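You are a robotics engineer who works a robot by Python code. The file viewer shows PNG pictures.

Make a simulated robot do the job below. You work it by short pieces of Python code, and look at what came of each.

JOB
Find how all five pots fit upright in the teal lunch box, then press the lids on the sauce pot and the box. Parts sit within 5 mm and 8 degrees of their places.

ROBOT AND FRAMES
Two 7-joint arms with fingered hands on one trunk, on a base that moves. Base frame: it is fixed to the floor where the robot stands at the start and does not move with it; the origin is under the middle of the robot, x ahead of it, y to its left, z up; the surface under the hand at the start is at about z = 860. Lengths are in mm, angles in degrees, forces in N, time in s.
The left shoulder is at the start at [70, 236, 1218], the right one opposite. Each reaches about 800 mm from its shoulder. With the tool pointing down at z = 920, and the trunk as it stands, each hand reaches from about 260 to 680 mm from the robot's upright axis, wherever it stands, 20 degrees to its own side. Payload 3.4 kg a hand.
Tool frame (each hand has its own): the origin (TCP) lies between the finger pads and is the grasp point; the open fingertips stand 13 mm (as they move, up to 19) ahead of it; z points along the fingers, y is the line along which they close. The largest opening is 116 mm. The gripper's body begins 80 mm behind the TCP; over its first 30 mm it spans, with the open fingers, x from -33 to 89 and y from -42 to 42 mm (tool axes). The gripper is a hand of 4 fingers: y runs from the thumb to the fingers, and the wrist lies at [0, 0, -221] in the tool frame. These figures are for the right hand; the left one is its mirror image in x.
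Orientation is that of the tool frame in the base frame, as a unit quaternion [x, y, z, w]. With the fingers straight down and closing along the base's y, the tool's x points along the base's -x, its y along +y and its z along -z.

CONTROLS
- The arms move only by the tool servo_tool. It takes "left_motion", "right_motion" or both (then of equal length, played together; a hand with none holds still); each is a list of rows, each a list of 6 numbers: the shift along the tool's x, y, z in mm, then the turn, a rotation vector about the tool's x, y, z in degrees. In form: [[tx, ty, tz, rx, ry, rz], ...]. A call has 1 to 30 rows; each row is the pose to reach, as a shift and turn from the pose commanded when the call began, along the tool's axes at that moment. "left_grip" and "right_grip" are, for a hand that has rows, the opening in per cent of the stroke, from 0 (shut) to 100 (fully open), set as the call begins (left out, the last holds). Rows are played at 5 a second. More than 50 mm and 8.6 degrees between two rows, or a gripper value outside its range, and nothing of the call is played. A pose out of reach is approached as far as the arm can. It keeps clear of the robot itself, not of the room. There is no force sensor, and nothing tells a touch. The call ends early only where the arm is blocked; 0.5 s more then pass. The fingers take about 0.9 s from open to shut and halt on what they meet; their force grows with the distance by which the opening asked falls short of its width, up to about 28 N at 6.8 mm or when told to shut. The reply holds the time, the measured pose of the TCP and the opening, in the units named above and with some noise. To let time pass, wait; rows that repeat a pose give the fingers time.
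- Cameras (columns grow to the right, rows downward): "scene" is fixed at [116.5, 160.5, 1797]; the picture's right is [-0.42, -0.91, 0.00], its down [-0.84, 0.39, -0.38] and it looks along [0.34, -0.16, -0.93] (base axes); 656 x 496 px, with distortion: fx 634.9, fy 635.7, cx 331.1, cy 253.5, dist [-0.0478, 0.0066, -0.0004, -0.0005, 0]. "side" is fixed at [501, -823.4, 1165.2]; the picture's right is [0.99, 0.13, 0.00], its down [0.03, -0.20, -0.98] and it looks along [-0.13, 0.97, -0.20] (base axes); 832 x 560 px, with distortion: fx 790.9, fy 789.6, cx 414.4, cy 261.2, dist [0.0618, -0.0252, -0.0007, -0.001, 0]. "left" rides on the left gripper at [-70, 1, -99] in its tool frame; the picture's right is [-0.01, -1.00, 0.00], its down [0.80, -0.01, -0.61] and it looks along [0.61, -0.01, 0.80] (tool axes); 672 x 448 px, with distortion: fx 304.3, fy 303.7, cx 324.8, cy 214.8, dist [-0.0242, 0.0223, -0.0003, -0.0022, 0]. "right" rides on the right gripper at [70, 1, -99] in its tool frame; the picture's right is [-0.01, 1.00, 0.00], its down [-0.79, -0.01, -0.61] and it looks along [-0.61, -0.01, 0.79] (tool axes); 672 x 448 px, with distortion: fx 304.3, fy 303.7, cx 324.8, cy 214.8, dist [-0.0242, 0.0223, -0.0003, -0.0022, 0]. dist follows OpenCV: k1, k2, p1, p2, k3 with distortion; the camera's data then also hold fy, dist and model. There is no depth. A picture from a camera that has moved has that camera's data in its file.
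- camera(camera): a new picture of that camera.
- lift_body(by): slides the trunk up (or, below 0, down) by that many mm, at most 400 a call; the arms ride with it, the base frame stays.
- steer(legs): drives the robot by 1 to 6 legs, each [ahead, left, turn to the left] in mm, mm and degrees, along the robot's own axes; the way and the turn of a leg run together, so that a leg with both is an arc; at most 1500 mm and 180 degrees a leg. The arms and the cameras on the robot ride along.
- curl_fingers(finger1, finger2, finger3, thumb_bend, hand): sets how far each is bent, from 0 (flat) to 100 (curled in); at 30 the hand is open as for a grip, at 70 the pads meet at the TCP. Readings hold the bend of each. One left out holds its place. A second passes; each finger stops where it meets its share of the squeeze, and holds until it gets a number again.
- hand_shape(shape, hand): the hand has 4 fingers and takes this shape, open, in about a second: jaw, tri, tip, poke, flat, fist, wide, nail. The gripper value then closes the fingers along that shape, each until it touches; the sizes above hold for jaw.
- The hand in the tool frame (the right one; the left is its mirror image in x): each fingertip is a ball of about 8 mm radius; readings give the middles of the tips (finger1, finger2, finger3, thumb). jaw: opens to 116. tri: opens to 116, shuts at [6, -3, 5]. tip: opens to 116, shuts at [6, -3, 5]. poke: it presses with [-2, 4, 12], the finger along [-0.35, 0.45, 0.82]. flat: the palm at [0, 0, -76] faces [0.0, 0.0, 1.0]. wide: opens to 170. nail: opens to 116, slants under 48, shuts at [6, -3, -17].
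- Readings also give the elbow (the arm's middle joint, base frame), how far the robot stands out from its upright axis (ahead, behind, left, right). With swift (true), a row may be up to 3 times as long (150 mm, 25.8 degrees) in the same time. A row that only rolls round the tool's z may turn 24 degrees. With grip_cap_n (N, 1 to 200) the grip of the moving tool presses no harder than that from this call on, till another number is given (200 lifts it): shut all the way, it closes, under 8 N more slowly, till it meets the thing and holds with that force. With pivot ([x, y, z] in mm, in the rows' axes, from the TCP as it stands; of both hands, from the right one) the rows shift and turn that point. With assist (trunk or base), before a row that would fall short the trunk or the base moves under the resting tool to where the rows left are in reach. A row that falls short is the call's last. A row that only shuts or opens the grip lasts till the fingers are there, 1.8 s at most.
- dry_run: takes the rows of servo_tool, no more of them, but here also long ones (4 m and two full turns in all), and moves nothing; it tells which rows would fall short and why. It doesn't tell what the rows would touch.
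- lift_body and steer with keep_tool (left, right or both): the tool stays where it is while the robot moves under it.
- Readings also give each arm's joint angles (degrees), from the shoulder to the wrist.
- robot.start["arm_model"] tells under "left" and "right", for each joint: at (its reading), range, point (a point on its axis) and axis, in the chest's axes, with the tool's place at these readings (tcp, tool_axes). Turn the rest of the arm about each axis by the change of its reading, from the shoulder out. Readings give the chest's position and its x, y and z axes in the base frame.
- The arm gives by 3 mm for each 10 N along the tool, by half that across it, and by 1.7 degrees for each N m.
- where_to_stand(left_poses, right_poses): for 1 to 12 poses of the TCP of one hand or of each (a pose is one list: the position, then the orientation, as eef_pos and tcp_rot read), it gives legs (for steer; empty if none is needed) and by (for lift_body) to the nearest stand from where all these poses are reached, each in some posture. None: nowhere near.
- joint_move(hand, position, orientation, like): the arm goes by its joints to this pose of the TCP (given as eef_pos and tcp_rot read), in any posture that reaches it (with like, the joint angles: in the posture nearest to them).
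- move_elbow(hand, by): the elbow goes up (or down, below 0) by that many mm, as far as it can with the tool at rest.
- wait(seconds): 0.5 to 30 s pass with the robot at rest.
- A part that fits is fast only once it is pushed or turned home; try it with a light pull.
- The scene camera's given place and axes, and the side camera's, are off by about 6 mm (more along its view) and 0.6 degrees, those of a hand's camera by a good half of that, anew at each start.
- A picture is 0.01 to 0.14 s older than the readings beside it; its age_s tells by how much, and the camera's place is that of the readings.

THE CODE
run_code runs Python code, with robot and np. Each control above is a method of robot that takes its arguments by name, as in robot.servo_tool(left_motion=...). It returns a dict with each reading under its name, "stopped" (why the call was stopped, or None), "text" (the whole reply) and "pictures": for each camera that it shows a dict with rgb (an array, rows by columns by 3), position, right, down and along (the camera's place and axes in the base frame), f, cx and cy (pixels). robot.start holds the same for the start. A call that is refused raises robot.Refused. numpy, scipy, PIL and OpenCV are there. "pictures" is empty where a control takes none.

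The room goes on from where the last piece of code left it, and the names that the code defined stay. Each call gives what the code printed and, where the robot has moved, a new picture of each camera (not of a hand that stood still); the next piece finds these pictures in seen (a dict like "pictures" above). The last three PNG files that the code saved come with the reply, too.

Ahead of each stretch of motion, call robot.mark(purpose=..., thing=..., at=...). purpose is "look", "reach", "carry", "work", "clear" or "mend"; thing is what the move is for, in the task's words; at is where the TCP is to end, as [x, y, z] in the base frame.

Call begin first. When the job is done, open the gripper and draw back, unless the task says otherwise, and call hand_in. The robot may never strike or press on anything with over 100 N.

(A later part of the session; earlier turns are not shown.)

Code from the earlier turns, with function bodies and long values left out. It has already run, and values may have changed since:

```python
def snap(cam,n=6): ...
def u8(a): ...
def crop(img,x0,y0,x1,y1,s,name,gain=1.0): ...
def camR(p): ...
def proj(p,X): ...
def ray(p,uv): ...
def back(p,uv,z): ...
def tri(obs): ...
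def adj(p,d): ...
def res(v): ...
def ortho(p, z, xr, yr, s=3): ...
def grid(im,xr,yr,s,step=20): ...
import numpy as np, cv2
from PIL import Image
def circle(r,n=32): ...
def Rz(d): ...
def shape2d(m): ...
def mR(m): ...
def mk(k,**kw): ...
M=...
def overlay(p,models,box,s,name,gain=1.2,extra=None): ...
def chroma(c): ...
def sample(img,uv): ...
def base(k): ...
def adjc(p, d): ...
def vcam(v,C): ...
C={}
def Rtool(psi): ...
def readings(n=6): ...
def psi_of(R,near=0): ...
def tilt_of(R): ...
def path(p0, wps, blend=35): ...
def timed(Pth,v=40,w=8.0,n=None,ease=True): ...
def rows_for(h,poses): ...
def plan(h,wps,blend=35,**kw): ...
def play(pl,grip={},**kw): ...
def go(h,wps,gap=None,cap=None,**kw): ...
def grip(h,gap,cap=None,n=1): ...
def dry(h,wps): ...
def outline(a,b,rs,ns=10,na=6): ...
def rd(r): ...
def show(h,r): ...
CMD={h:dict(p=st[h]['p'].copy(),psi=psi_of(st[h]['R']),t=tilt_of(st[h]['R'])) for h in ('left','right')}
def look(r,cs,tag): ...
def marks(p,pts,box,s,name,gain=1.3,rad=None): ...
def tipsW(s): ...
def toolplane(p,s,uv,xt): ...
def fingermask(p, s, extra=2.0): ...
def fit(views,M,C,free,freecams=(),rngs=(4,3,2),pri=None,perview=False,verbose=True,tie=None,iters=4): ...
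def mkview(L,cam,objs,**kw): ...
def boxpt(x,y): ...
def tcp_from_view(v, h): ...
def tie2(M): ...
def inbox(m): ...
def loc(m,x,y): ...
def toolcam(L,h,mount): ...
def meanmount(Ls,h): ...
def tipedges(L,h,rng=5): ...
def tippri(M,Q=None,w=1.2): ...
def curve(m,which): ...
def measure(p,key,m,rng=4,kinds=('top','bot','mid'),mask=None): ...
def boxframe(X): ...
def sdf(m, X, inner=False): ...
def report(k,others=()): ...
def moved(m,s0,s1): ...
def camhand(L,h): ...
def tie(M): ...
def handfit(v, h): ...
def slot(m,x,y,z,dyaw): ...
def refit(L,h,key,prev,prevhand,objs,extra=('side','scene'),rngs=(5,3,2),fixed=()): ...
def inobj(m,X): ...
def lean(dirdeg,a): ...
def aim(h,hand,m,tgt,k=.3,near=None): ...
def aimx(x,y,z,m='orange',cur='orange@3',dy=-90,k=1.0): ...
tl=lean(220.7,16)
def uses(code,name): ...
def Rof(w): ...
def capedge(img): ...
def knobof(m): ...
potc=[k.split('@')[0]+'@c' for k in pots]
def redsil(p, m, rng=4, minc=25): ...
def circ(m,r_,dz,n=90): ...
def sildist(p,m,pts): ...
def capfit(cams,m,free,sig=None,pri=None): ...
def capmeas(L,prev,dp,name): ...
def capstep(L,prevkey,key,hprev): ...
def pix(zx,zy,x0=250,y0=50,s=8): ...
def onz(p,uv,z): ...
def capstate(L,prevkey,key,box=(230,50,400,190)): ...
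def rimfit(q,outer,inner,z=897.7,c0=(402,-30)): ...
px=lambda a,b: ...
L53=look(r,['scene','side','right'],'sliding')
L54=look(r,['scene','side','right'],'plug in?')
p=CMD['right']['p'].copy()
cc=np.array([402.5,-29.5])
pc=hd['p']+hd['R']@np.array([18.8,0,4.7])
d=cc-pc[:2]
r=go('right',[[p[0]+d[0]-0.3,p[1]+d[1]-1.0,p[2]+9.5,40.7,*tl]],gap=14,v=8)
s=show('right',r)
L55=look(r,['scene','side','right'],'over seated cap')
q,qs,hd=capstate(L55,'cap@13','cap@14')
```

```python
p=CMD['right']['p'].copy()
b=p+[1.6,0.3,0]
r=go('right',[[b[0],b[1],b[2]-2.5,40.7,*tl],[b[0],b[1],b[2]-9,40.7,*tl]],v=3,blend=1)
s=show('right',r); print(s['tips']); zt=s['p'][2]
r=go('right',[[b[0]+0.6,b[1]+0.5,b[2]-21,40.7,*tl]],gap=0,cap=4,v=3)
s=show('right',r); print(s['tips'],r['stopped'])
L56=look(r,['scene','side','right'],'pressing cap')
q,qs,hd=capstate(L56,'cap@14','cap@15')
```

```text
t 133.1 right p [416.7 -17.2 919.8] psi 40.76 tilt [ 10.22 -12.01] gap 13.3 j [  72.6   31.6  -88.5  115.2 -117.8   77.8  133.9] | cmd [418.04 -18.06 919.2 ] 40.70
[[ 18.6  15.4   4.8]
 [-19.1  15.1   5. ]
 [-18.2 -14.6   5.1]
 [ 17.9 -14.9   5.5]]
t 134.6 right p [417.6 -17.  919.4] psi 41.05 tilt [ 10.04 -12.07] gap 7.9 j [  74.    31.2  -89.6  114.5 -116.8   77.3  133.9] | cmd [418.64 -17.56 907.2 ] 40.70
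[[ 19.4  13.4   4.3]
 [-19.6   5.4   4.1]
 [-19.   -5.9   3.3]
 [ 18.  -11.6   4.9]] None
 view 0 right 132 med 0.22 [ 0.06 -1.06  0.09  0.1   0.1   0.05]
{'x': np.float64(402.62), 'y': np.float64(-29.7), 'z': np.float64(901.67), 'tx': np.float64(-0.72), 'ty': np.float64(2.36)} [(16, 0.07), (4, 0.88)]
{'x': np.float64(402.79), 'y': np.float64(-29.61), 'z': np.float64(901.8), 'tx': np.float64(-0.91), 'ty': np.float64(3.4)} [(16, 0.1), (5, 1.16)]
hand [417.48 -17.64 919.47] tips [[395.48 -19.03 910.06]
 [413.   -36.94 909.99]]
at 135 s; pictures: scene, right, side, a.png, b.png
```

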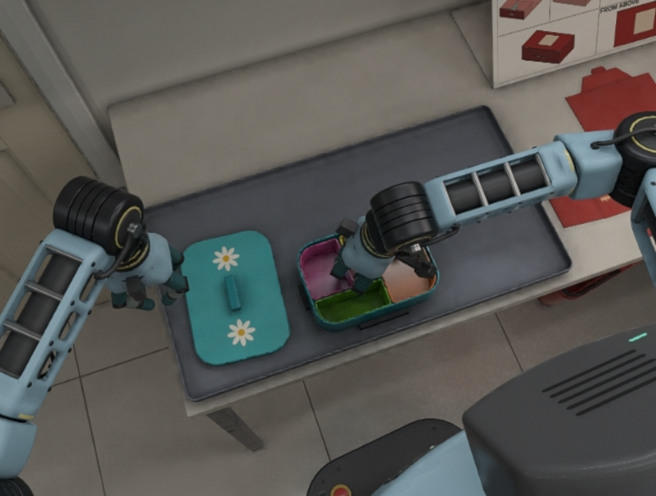

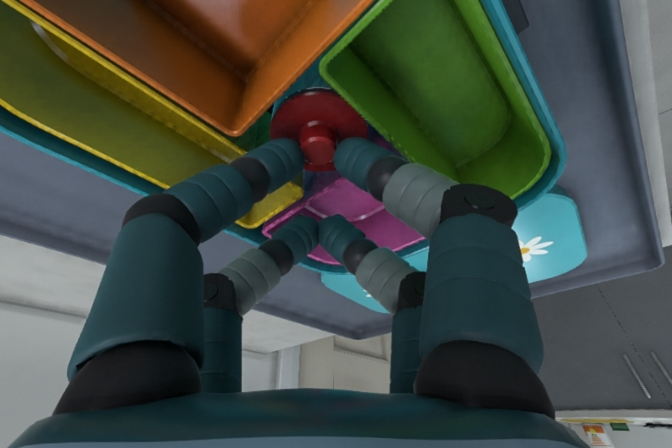

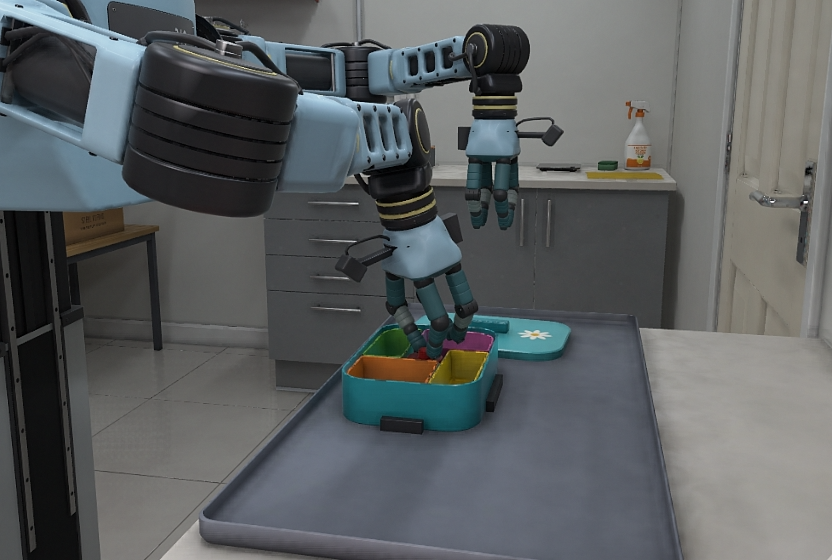

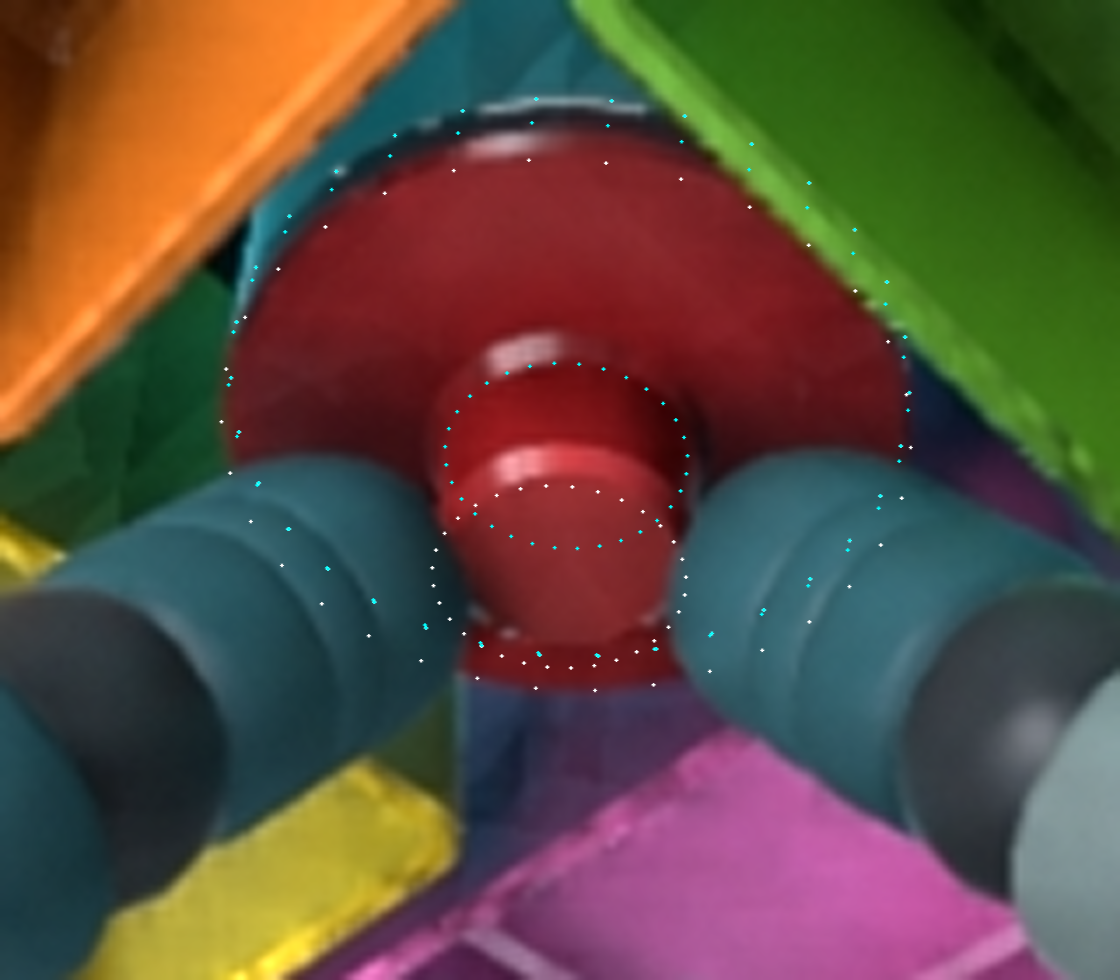

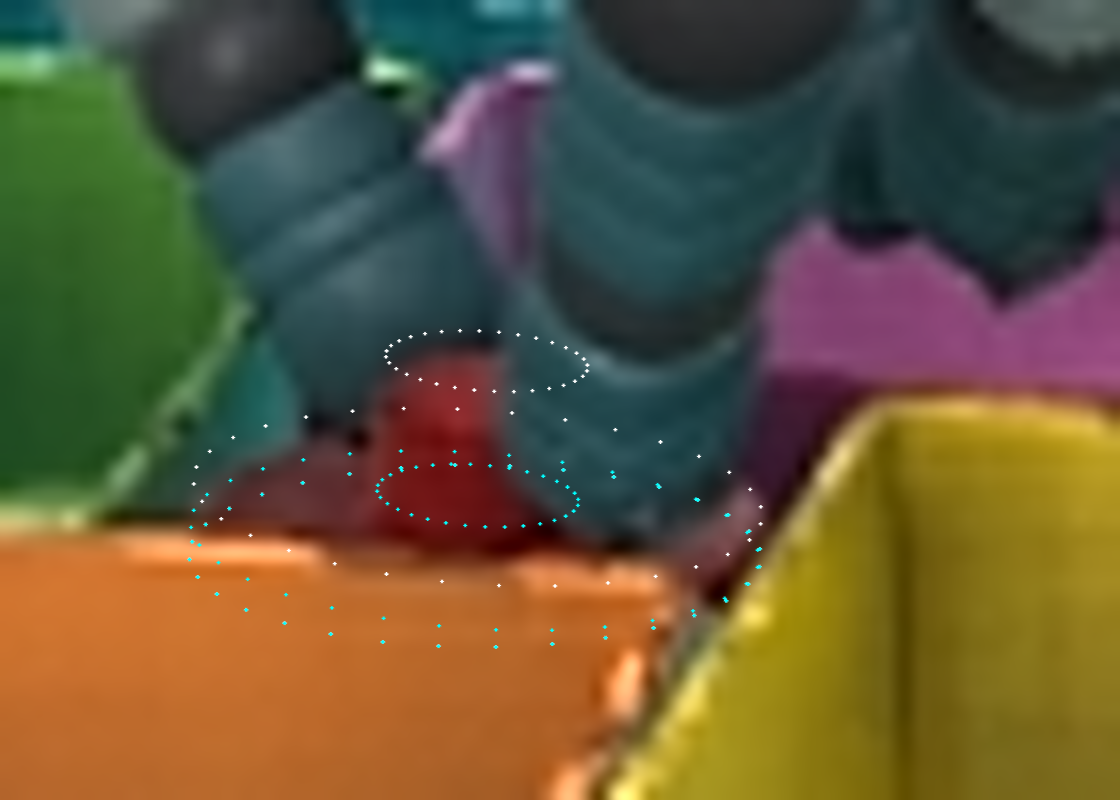

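```python
p=CMD['right']['p'].copy()
r=go('right',[[p[0]-0.4,p[1]-0.6,918.5,40.7,*tl],[p[0]-0.4,p[1]-0.8,923.2,40.7,*tl]],v=4,blend=0.3)
s=show('right',r); print(s['tips'],r['stopped'])
L57=look(r,['scene','side','right'],'light pull')
vv=[mkview(L57,'right',potc+['box'])]
fit(vv,M,C,{},perview=True,rngs=(5,3,2))
hd56=hd; q=vcam(vv[0],C); hd=handfit(vv[0],'right'); print(hd['p'],hd['p']-hd56['p'])
def two(La,Lb,cam,box,s,name,g):
    ims=[]
    for Lx in (La,Lb):
        crop(Lx[cam]['rgb'],*box,s,'t.png',g); ims.append(np.array(Image.open('t.png')))
    Image.fromarray(np.vstack(ims)).save(name)
two(L56,L57,'right',(250,65,390,135),8,'a.png',2.0)
two(L56,L57,'side',(400,340,460,375),16,'b.png',1.8)
```

```text
t 136.1 right p [416.4 -18.  922.3] psi 40.75 tilt [ 10.33 -11.97] gap 5.1 j [  74.1   32.   -89.1  115.9 -116.7   77.6  134.5] | cmd [418.24 -18.36 923.2 ] 40.70
[[ 18.3  13.9   4.9]
 [-19.6   5.4   4.1]
 [-19.   -5.9   3.3]
 [ 19.  -10.6   4.3]] None
 view 0 right 134 med 0.21 [0.28 0.12 0.01 0.03 0.08 0.05]
[416.66 -18.88 922.79] [-0.82 -1.25  3.32]
at 136 s; pictures: scene, right, side, a.png, t.png, b.png
```

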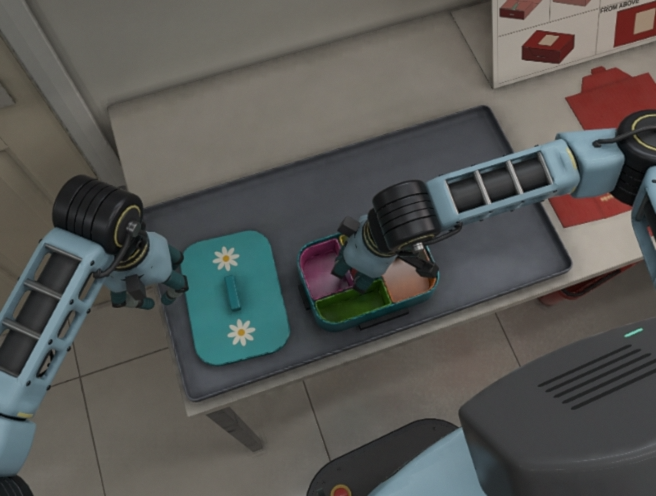

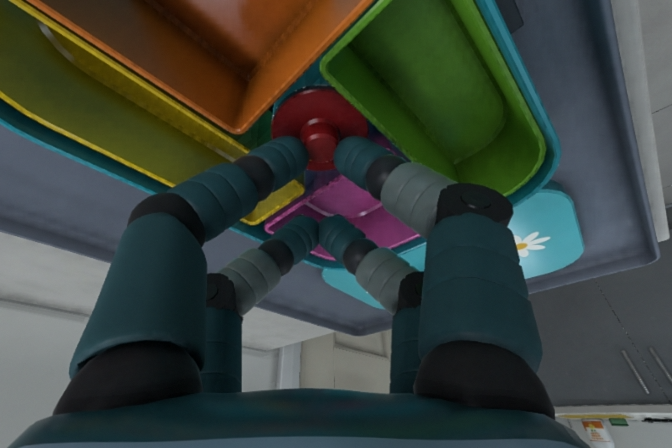

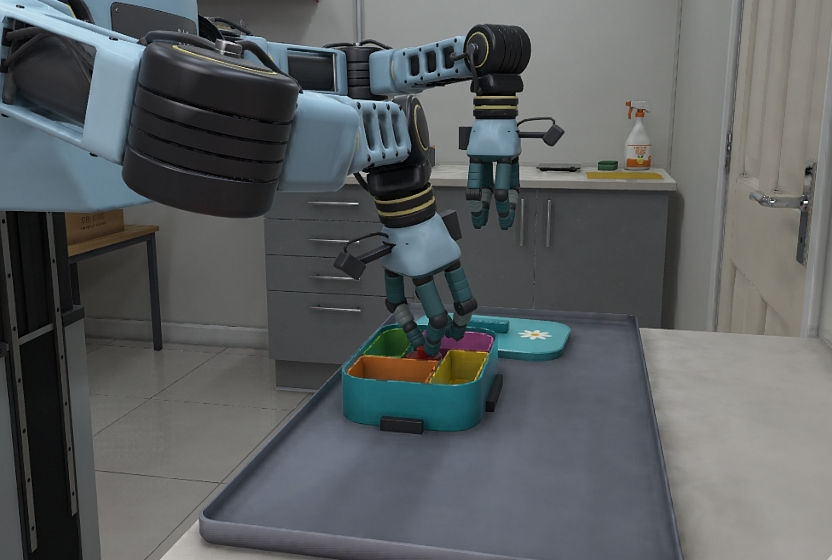

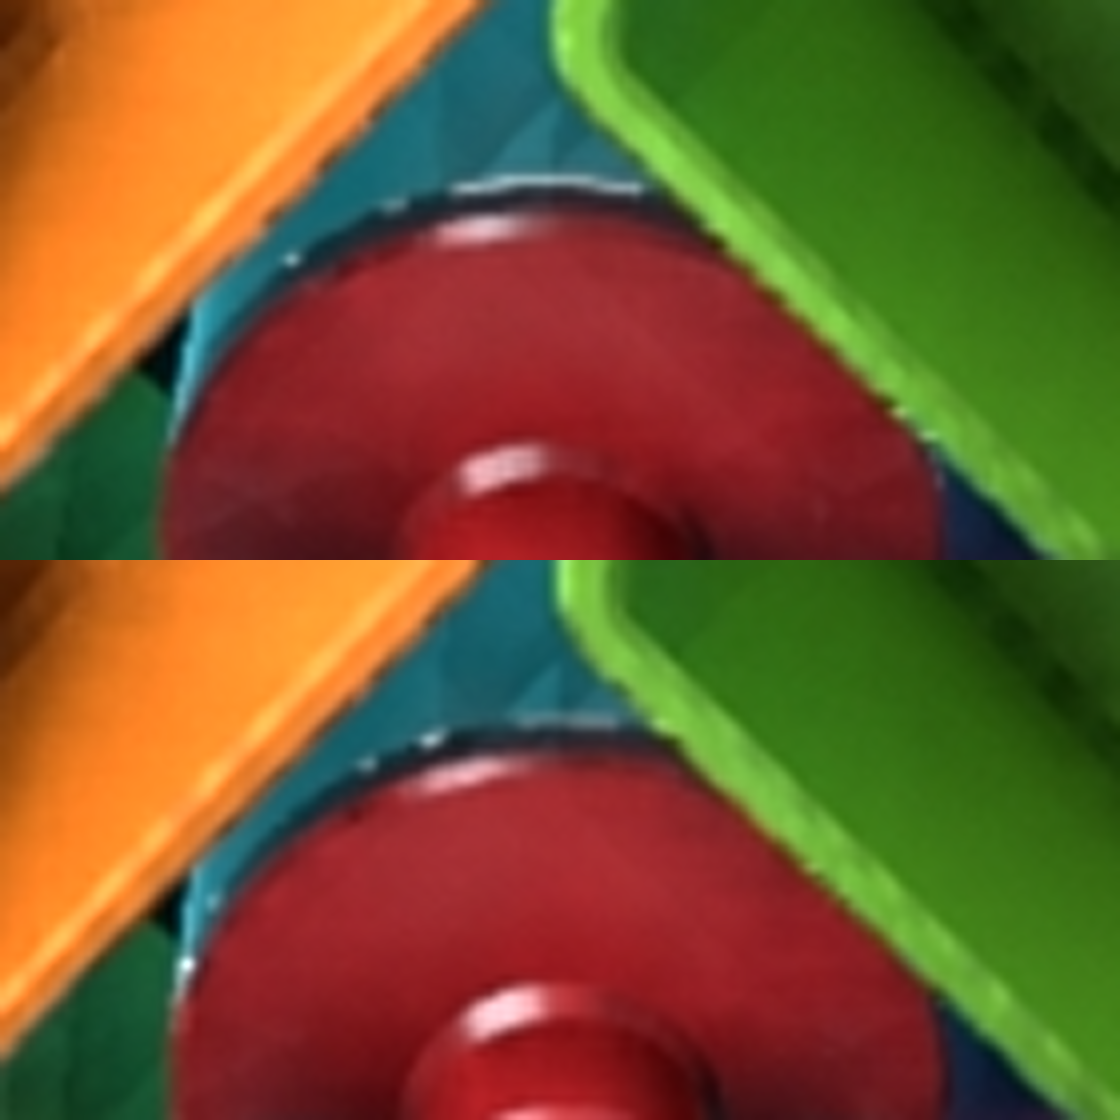

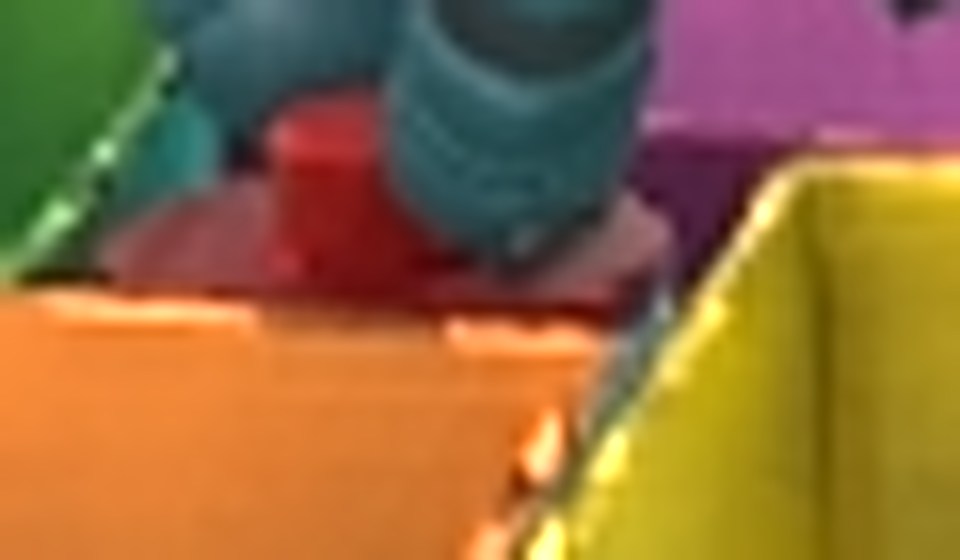

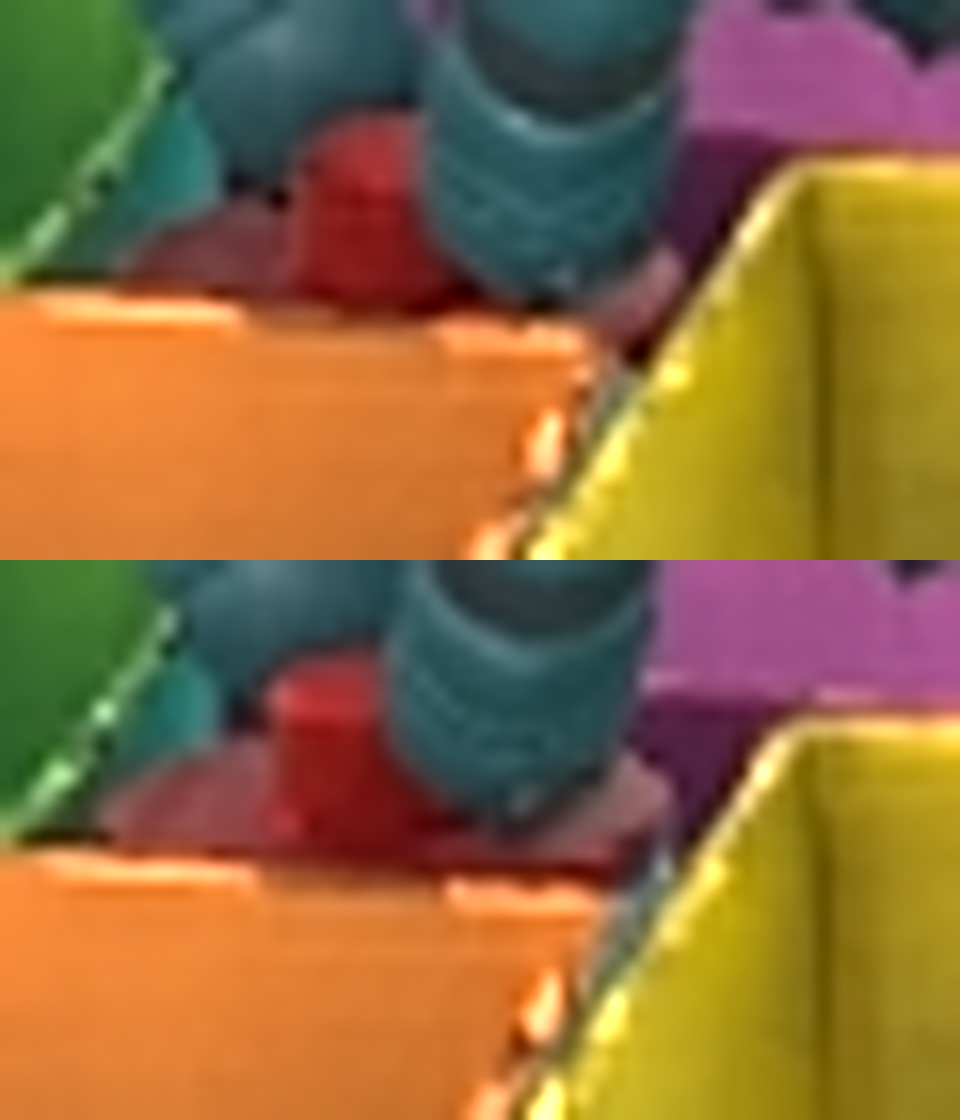

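```python
qs=adjc(snap('side',10),C['side'])
m,PT=capfit([q,qs],dict(M['cap@14'],x=401.8,y=-31.3,z=902.8,tx=-2.,ty=0.),['x','y','z','tx','ty'],pri={'tx':(0,4),'ty':(0,4)})
uv=proj(q,np.array([[m['x'],m['y'],m['z']]]))[0].round().astype(int)
overlay(q,[m,knobof(m)],(uv[0]-80,max(0,uv[1]-65),uv[0]+80,uv[1]+75),7,'a.png',1.9)
overlay(qs,[m,knobof(m)],(395,325,465,375),16,'b.png',1.6)
print(boxpt(-5.3,-0.3), inbox(m))
```

```text
{'x': np.float64(401.7), 'y': np.float64(-30.47), 'z': np.float64(902.31), 'tx': np.float64(2.49), 'ty': np.float64(-3.04)} [(20, 0.12), (23, 0.18)]
[404.49 -32.67] [-7.29 -3.25 -8.19  4.35]
at 136 s; pictures: a.png, b.png
```

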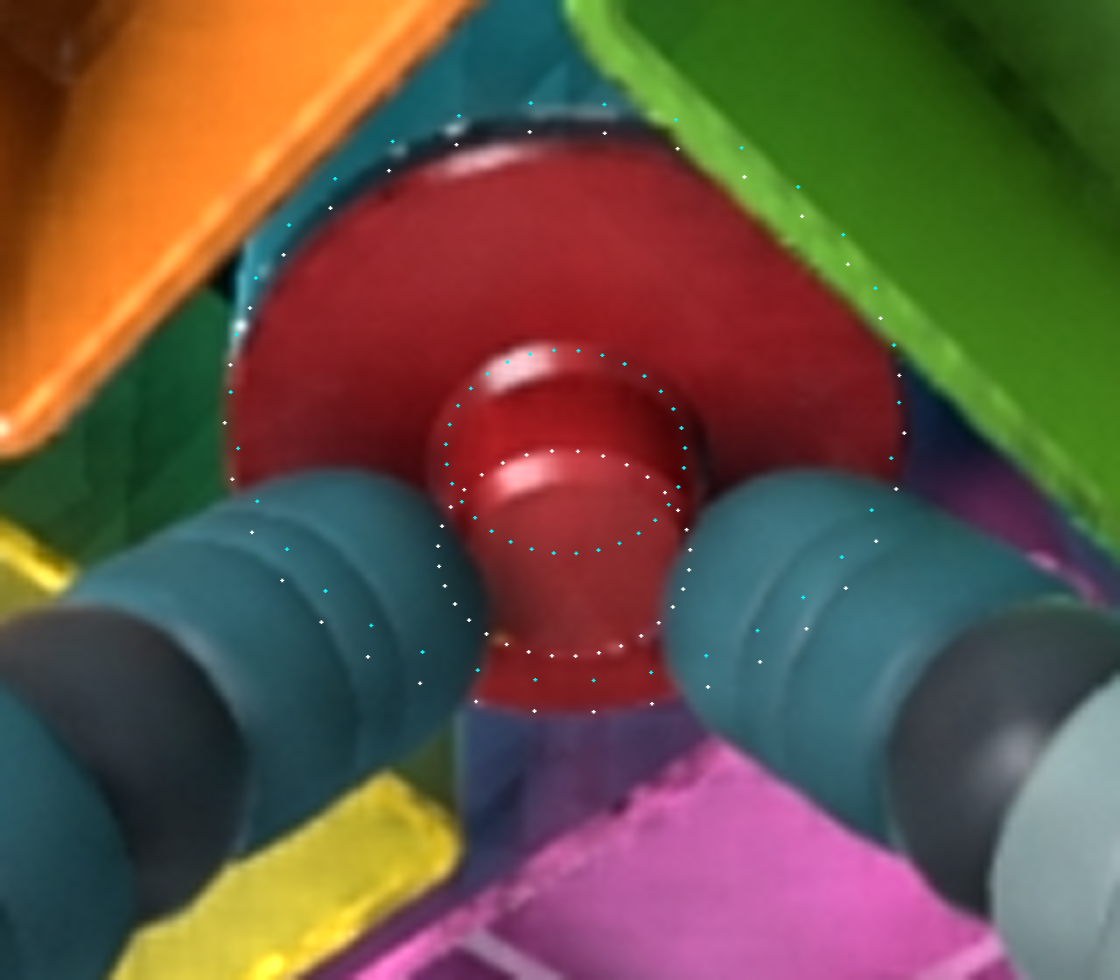

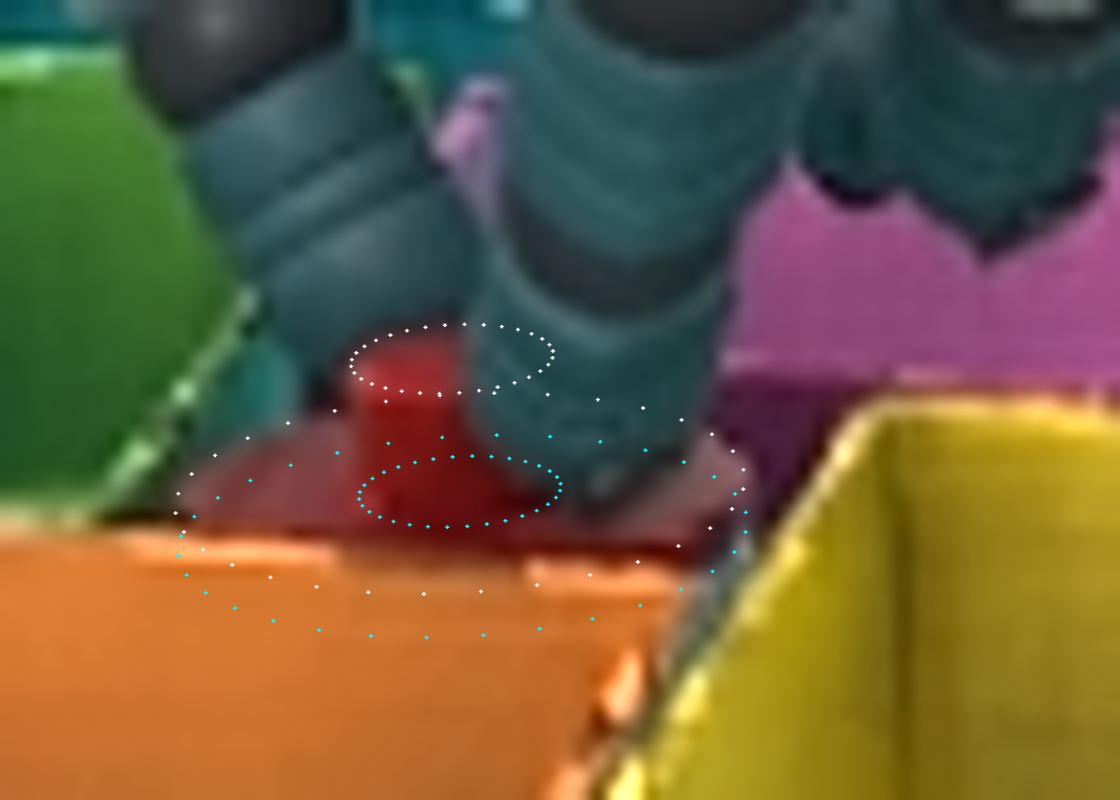

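```python
p=CMD['right']['p'].copy()
robot.mark(purpose='carry',thing='sauce pot',at=[float(p[0]+2.3),float(p[1]-2.6),919.5])
r=go('right',[[p[0]+2.3,p[1]-2.6,p[2]-0.3,40.7,*tl],[p[0]+2.3,p[1]-2.6,p[2]-4.5,40.7,*tl]],v=2,blend=0.5)
s=show('right',r); print(s['tips'],r['stopped'])
robot.mark(purpose='clear',thing='sauce pot',at=[float(p[0]+2.3),float(p[1]-2.6),934.])
r=grip('right',15.5,cap=200,n=1)
r=go('right',[[p[0]+2.3,p[1]-2.6,p[2]+11,40.7,*tl]],v=6)
s=show('right',r)
L58=look(r,['scene','side','right'],'sauce pot set back')
M['cap@x']=dict(M['cap@14'],x=404.3,y=-32.5,z=900.6,tx=0.,ty=0.)
q,qs,hd=capstate(L58,'cap@x','cap@16'); print(inbox(M['cap@16']))
```

```text
t 137.4 right p [420.  -20.8 920.6] psi 40.75 tilt [ 10.33 -11.97] gap 5.1 j [  73.9   32.3  -89.1  115.3 -116.7   77.2  133.7] | cmd [420.54 -20.96 918.7 ] 40.70
[[ 18.3  13.9   4.9]
 [-19.6   5.4   4.1]
 [-19.   -5.9   3.3]
 [ 19.  -10.6   4.3]] None
t 140.2 right p [419.5 -20.8 933.6] psi 40.75 tilt [ 10.33 -11.97] gap 15.4 j [  74.9   32.4  -87.9  116.3 -115.2   78.7  133.9] | cmd [420.54 -20.96 934.2 ] 40.70
 view 0 right 159 med 0.22 [-0.26  0.38  0.34  0.05 -0.02  0.1 ]
{'x': np.float64(405.53), 'y': np.float64(-33.78), 'z': np.float64(900.65), 'tx': np.float64(-0.26), 'ty': np.float64(0.69)} [(57, 0.1), (40, 0.11)]
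{'x': np.float64(405.97), 'y': np.float64(-33.56), 'z': np.float64(900.54), 'tx': np.float64(-0.73), 'ty': np.float64(2.01)} [(73, 0.12), (32, 0.15)]
hand [418.84 -20.93 933.77] tips [[394.99 -20.35 924.3 ]
 [416.06 -44.43 924.54]]
[-4.52  1.24 -9.96  4.35]
at 140 s; pictures: scene, right, side, a.png, b.png
```

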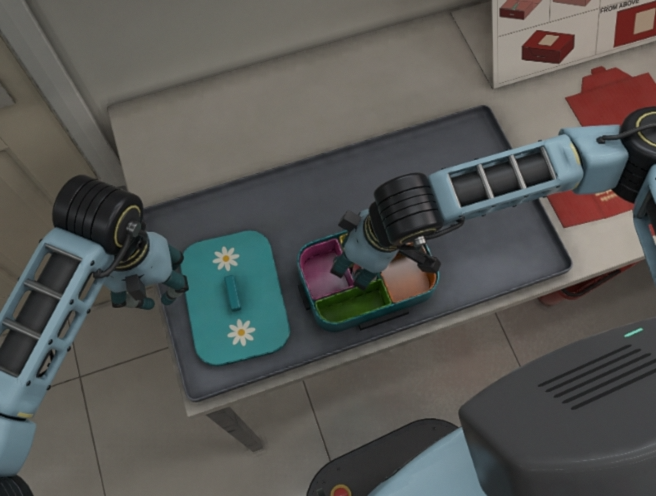

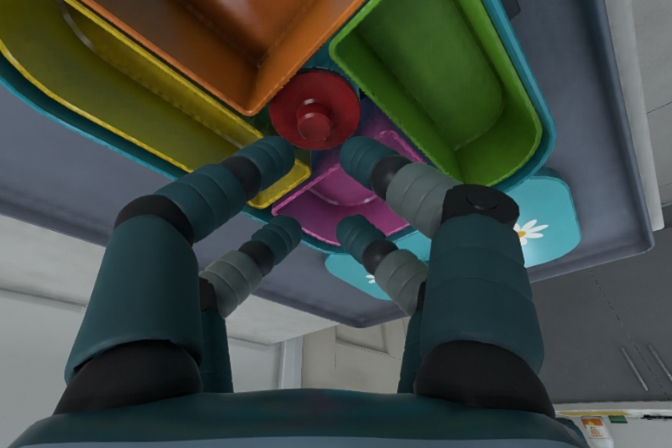

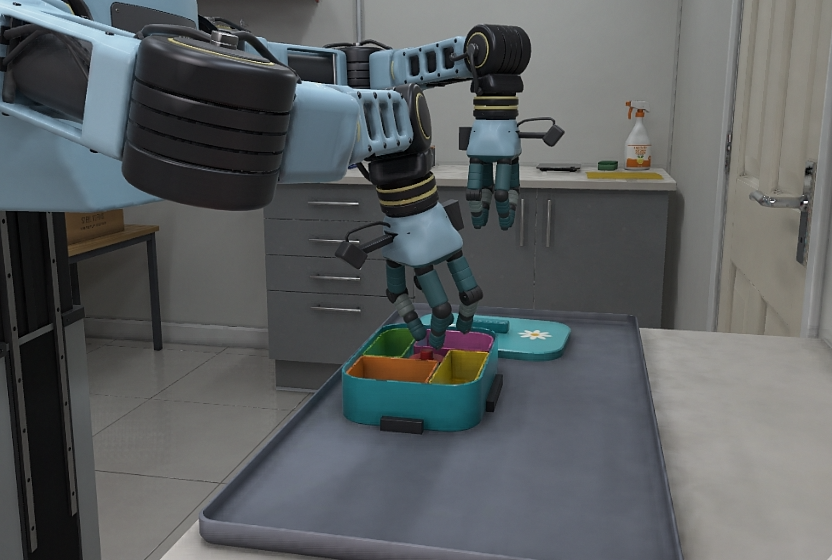

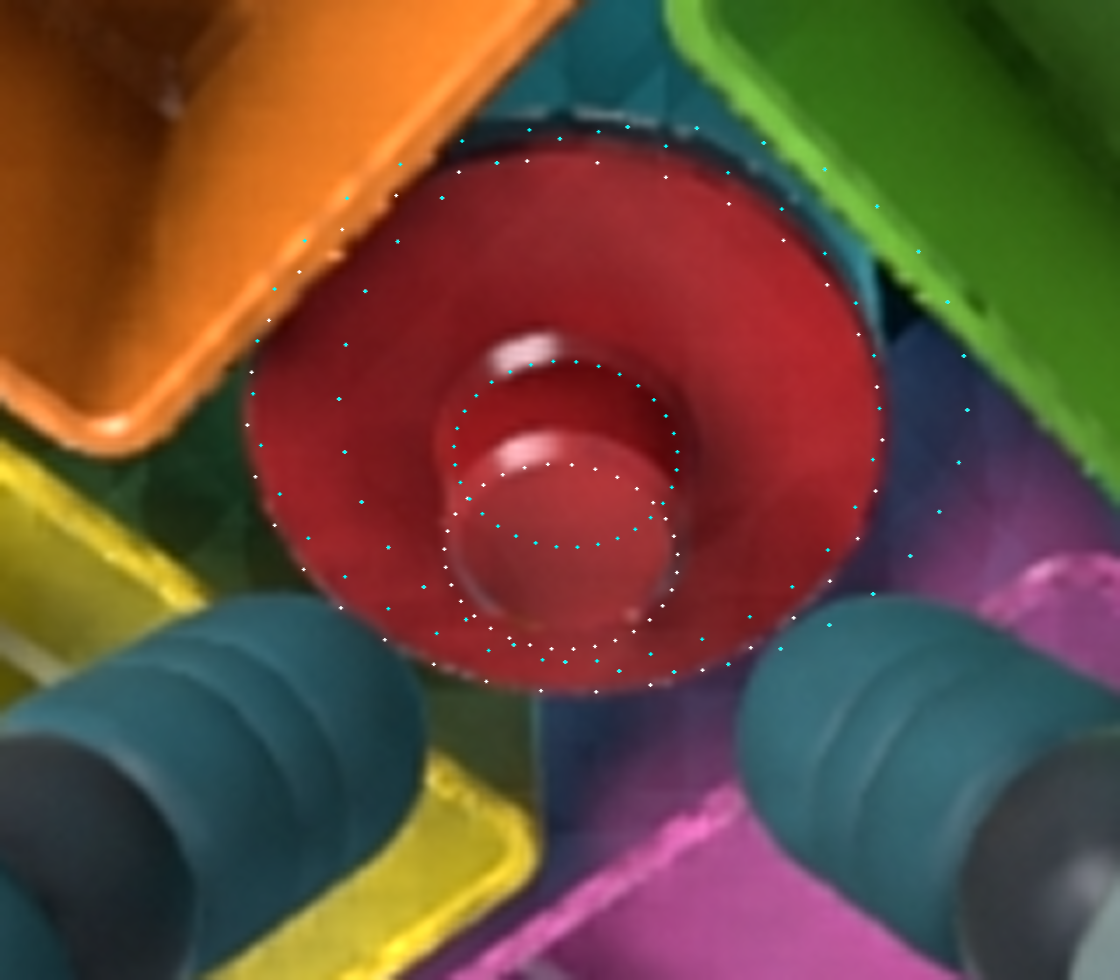

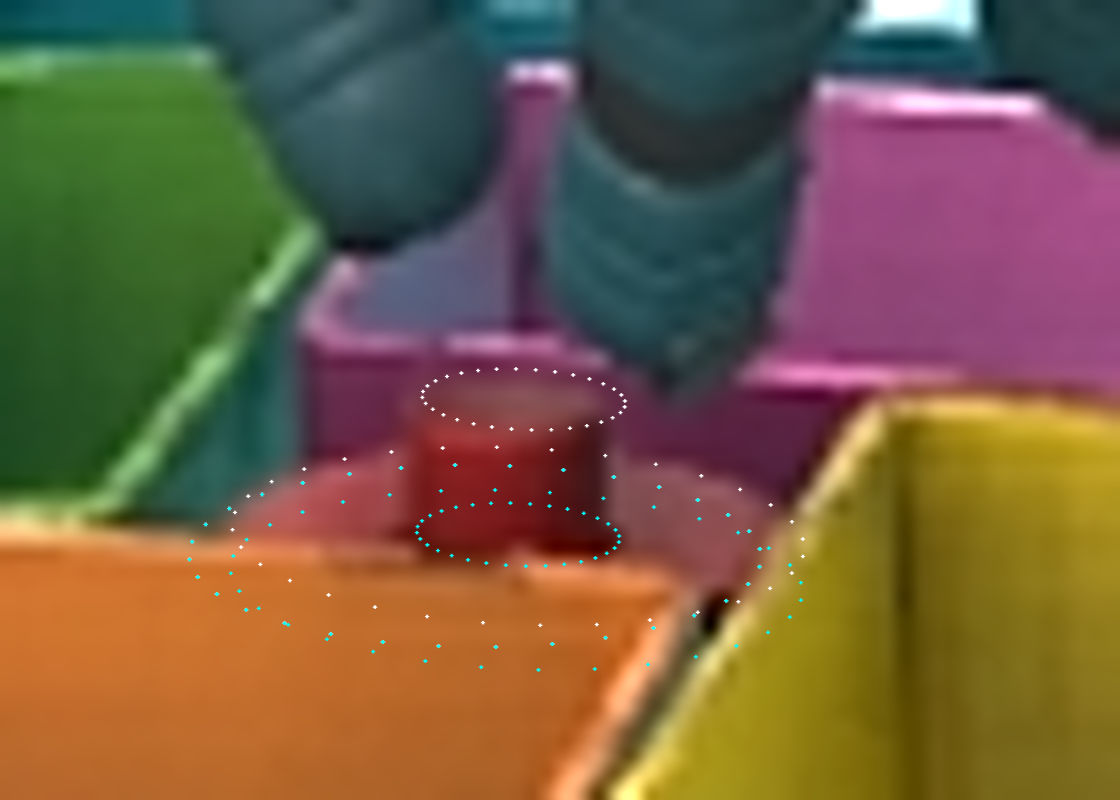

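```python
print(M['lid']); print(M['box'])
LL=look(r,['scene','side','left'],'lid study')
pL=adjc(LL['left'],C['left'])
overlay(pL,[M['lid']],(0,0,672,448),2,'a.png',1.2)
overlay(adjc(LL['scene'],C['scene']),[M['lid']],(170,220,310,375),7,'b.png',1.3)
overlay(adjc(LL['side'],C['side']),[M['lid']],(440,300,590,370),8,'c.png',1.3)
print([k for k in M if 'hand' in k or 'bar' in k or 'lid' in k])
```

```text
{'kind': 'box', 'x': 460.16147453813676, 'y': 164.24717884576808, 'z': 875.2168453168198, 'yaw': -10.118774531747361, 'a': 202.90171516820683, 'b': 144.3126062162528, 'R': 36.09256852980011, 'w': 2.4, 'h': 10.50351227564917, 'tp': 0}
{'kind': 'box', 'x': 404.39209726273566, 'y': -37.978585707424266, 'z': 910.4946327553515, 'yaw': -94.28126830988228, 'a': 197.7927615682807, 'b': 137.32754226671514, 'R': 32.31763669015478, 'w': 1.925458964458858, 'h': 44.22944230487979, 'tp': 0.07850427246559784}
['lid']
at 140 s; pictures: a.png, b.png, c.png
```

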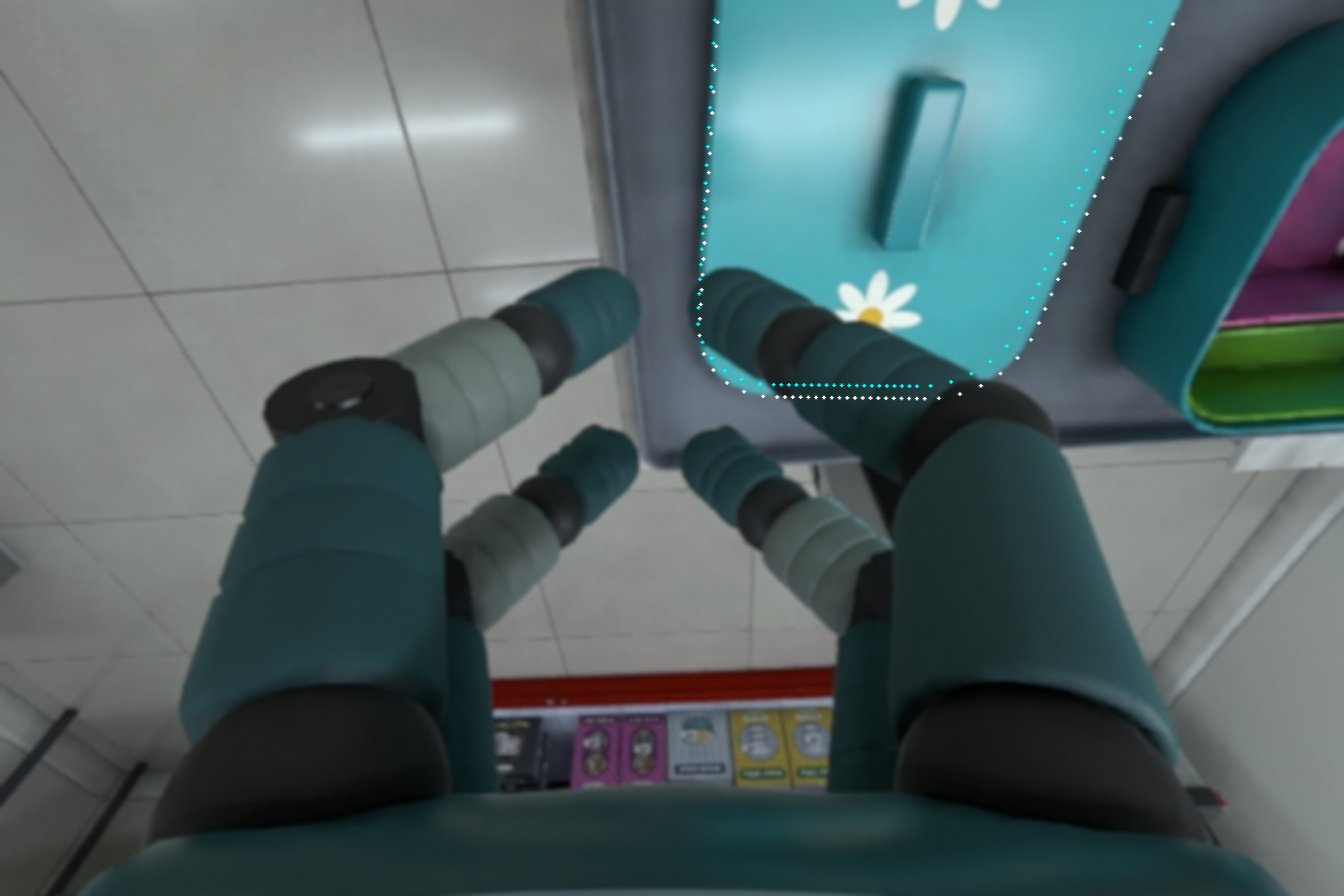

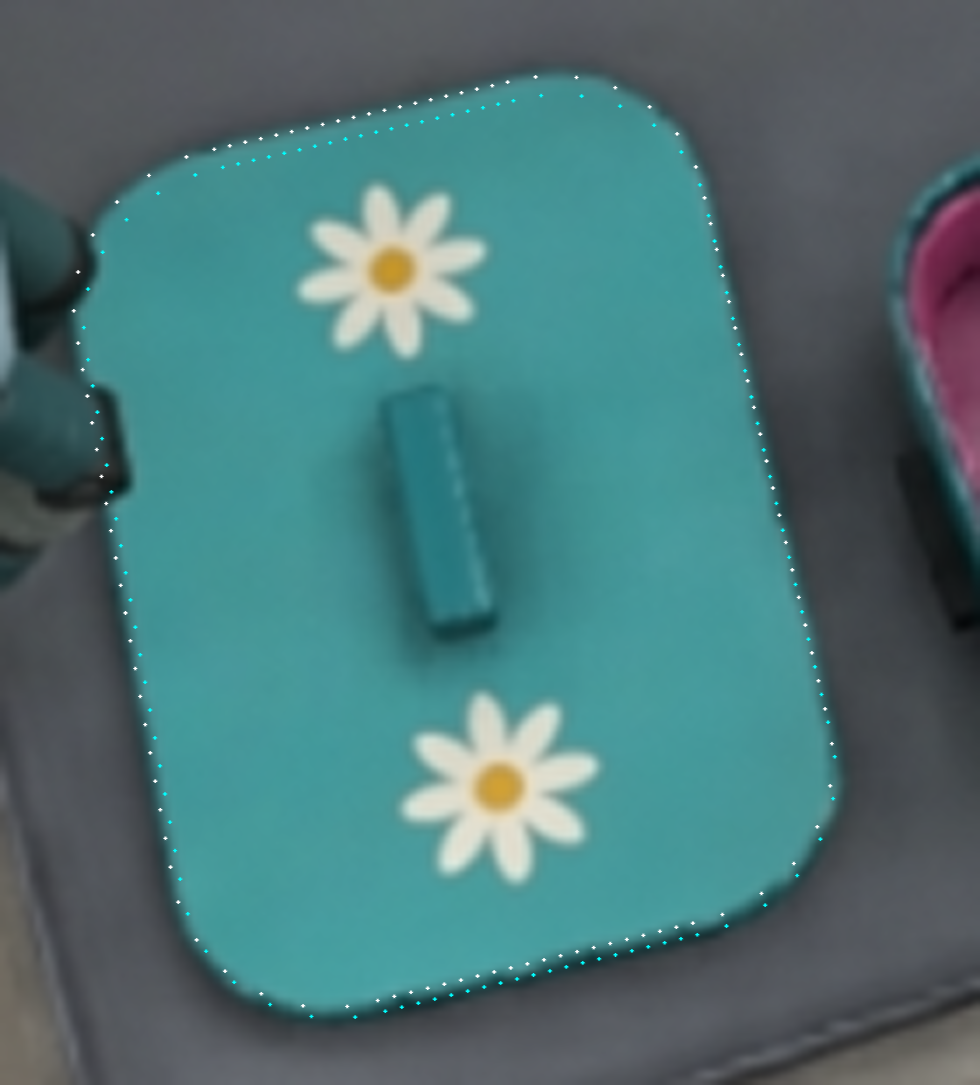

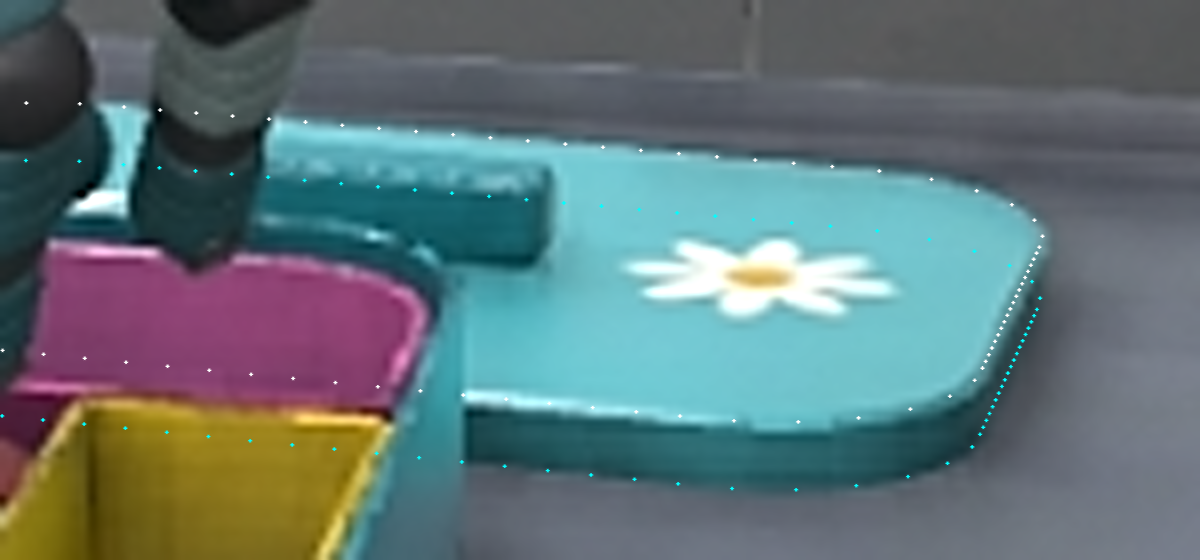

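```python
p=CMD['right']['p'].copy(); tr=lean(228,16)
wr=[[p[0]-3,p[1]-3,975,40.7,*tl],[297,-188,1000,48,*tr]]
wl=[[461.5,166,945,-10.1,0,0],[461.5,163.3,914,-10.1,0,0]]
d1=dry('right',wr); d2=dry('left',wl+[[461.5,163.3,890,-10.1,0,0],[450,130,950,-30,0,0],[404.4,-38,950,-94.3,0,0],[404.4,-38,915,-94.3,0,0]])
pr=plan('right',wr); pl_=plan('left',wl); print(len(pr),len(pl_),type(pr))
if 'every row is in reach' in d1['text'] and 'every row is in reach' in d2['text']:
    n=max(len(pr),len(pl_)); pr=list(pr)+[pr[-1]]*(n-len(pr)); pl_=list(pl_)+[pl_[-1]]*(n-len(pl_))
    robot.mark(purpose='reach',thing='lunch box lid',at=[460.,164.,890.])
    r=play({'right':pr,'left':pl_},{'right':70,'left':26})
    show('right',r); show('left',r)
    L59=look(r,['scene','side','left','right'],'over lid handle')
```

```text
right hand would fall short: row 2 (row 2: joint 4 at its end (1 is at the shoulder); short by 75.0 mm and 2.0 degrees; the last pose is in reach with the trunk moved by -150.0 mm; with assist the robot looks for a place from which the rows are in reach)
right fingertips at the last pose, as now bent (base frame): [[272.0, -189.0, 990.0], [297.0, -163.0, 1001.0], [319.0, -183.0, 1001.0], [296.0, -210.0, 990.0]]
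left hand would fall short: row 5, 6 (row 5: the arm would meet the other arm; short by 45.0 mm and 17.0 degrees; the last pose is in reach with the trunk moved by -300.0 mm; with assist the robot looks for a place from which the rows are in reach)
left fingertips at the last pose, as now bent (base frame): [[413.0, -58.0, 912.0], [417.0, -20.0, 911.0], [392.0, -19.0, 912.0], [389.0, -57.0, 912.0]]
8 6 <class 'numpy.ndarray'>
at 140 s; pictures: scene, side
```

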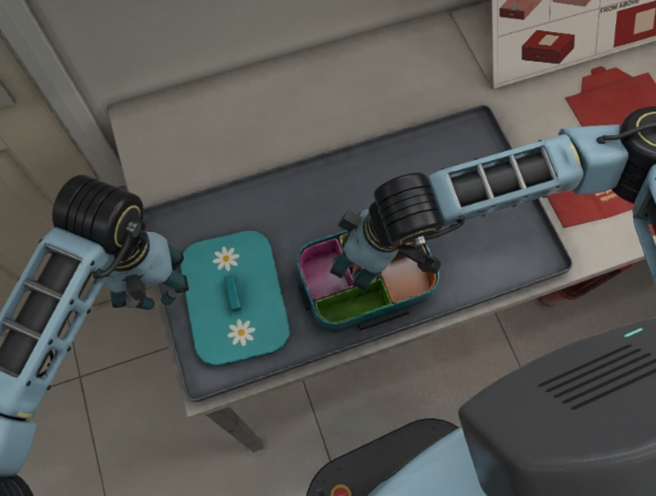

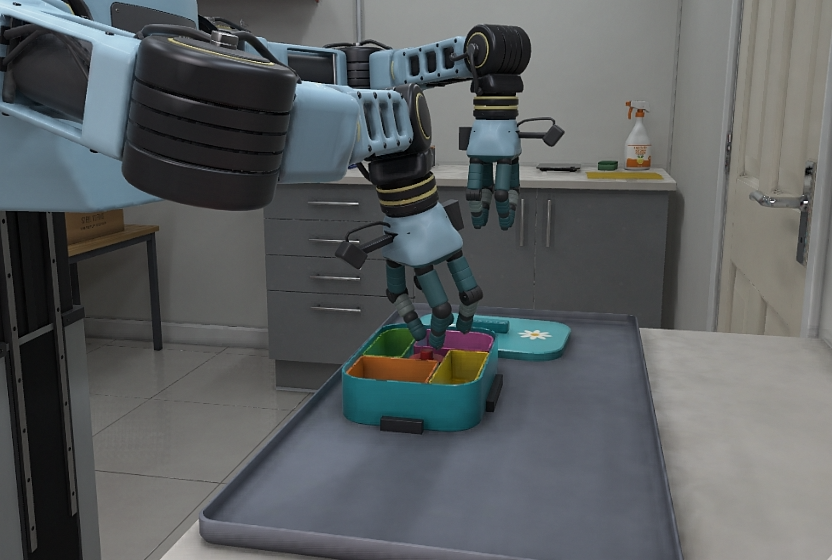

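```python
p=CMD['right']['p'].copy(); tr=lean(308,12)
wr=[[p[0]+2,p[1]-3,975,45,*tl],[535,-200,1000,128,*tr]]
d1=dry('right',wr); d2=dry('left',wl)
pr=plan('right',wr); pl_=plan('left',wl); print(len(pr),len(pl_))
if 'every row is in reach' in d1['text'] and 'every row is in reach' in d2['text']:
    n=max(len(pr),len(pl_)); pr=np.array(list(pr)+[pr[-1]]*(n-len(pr)))
    # spread the left hand's path over the same time
    pl0=np.vstack([[*CMD['left']['p'],CMD['left']['psi'],*CMD['left']['t']],pl_]); u=np.linspace(0,len(pl_),n+1)[1:]
    pl_=np.array([np.interp(u,np.arange(len(pl0)),pl0[:,j]) for j in range(6)]).T
    robot.mark(purpose='reach',thing='lunch box lid',at=[460.,164.,890.])
    r=play({'right':pr,'left':pl_},{'right':70,'left':26})
    show('right',r); show('left',r)
    L59=look(r,['scene','side','left','right'],'over lid handle')
```

```text
every row is in reach
right fingertips at the last pose, as now bent (base frame): [[532.0, -223.0, 992.0], [510.0, -193.0, 1000.0], [533.0, -175.0, 1001.0], [557.0, -203.0, 992.0]]
every row is in reach
left fingertips at the last pose, as now bent (base frame): [[481.0, 171.0, 911.0], [443.0, 179.0, 910.0], [439.0, 154.0, 911.0], [476.0, 148.0, 911.0]]
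14 6
t 144.2 right p [ 533.1 -199.3  999.7] psi 127.83 tilt [9.44 7.53] gap 68.6 j [ 83.2  40.3 -80.   77.2 -84.4  94.5  -0.7] | cmd [ 535. -200. 1000.] 128.00
t 144.2 left p [459.1 163.6 916.2] psi -9.98 tilt [0.12 0.1 ] gap 26.7 j [  75.3   44.9  -86.9  104.  -102.    85.5  -40.6] | cmd [461.5 163.3 914. ] -10.10
at 144 s; pictures: scene, right, left, side
```

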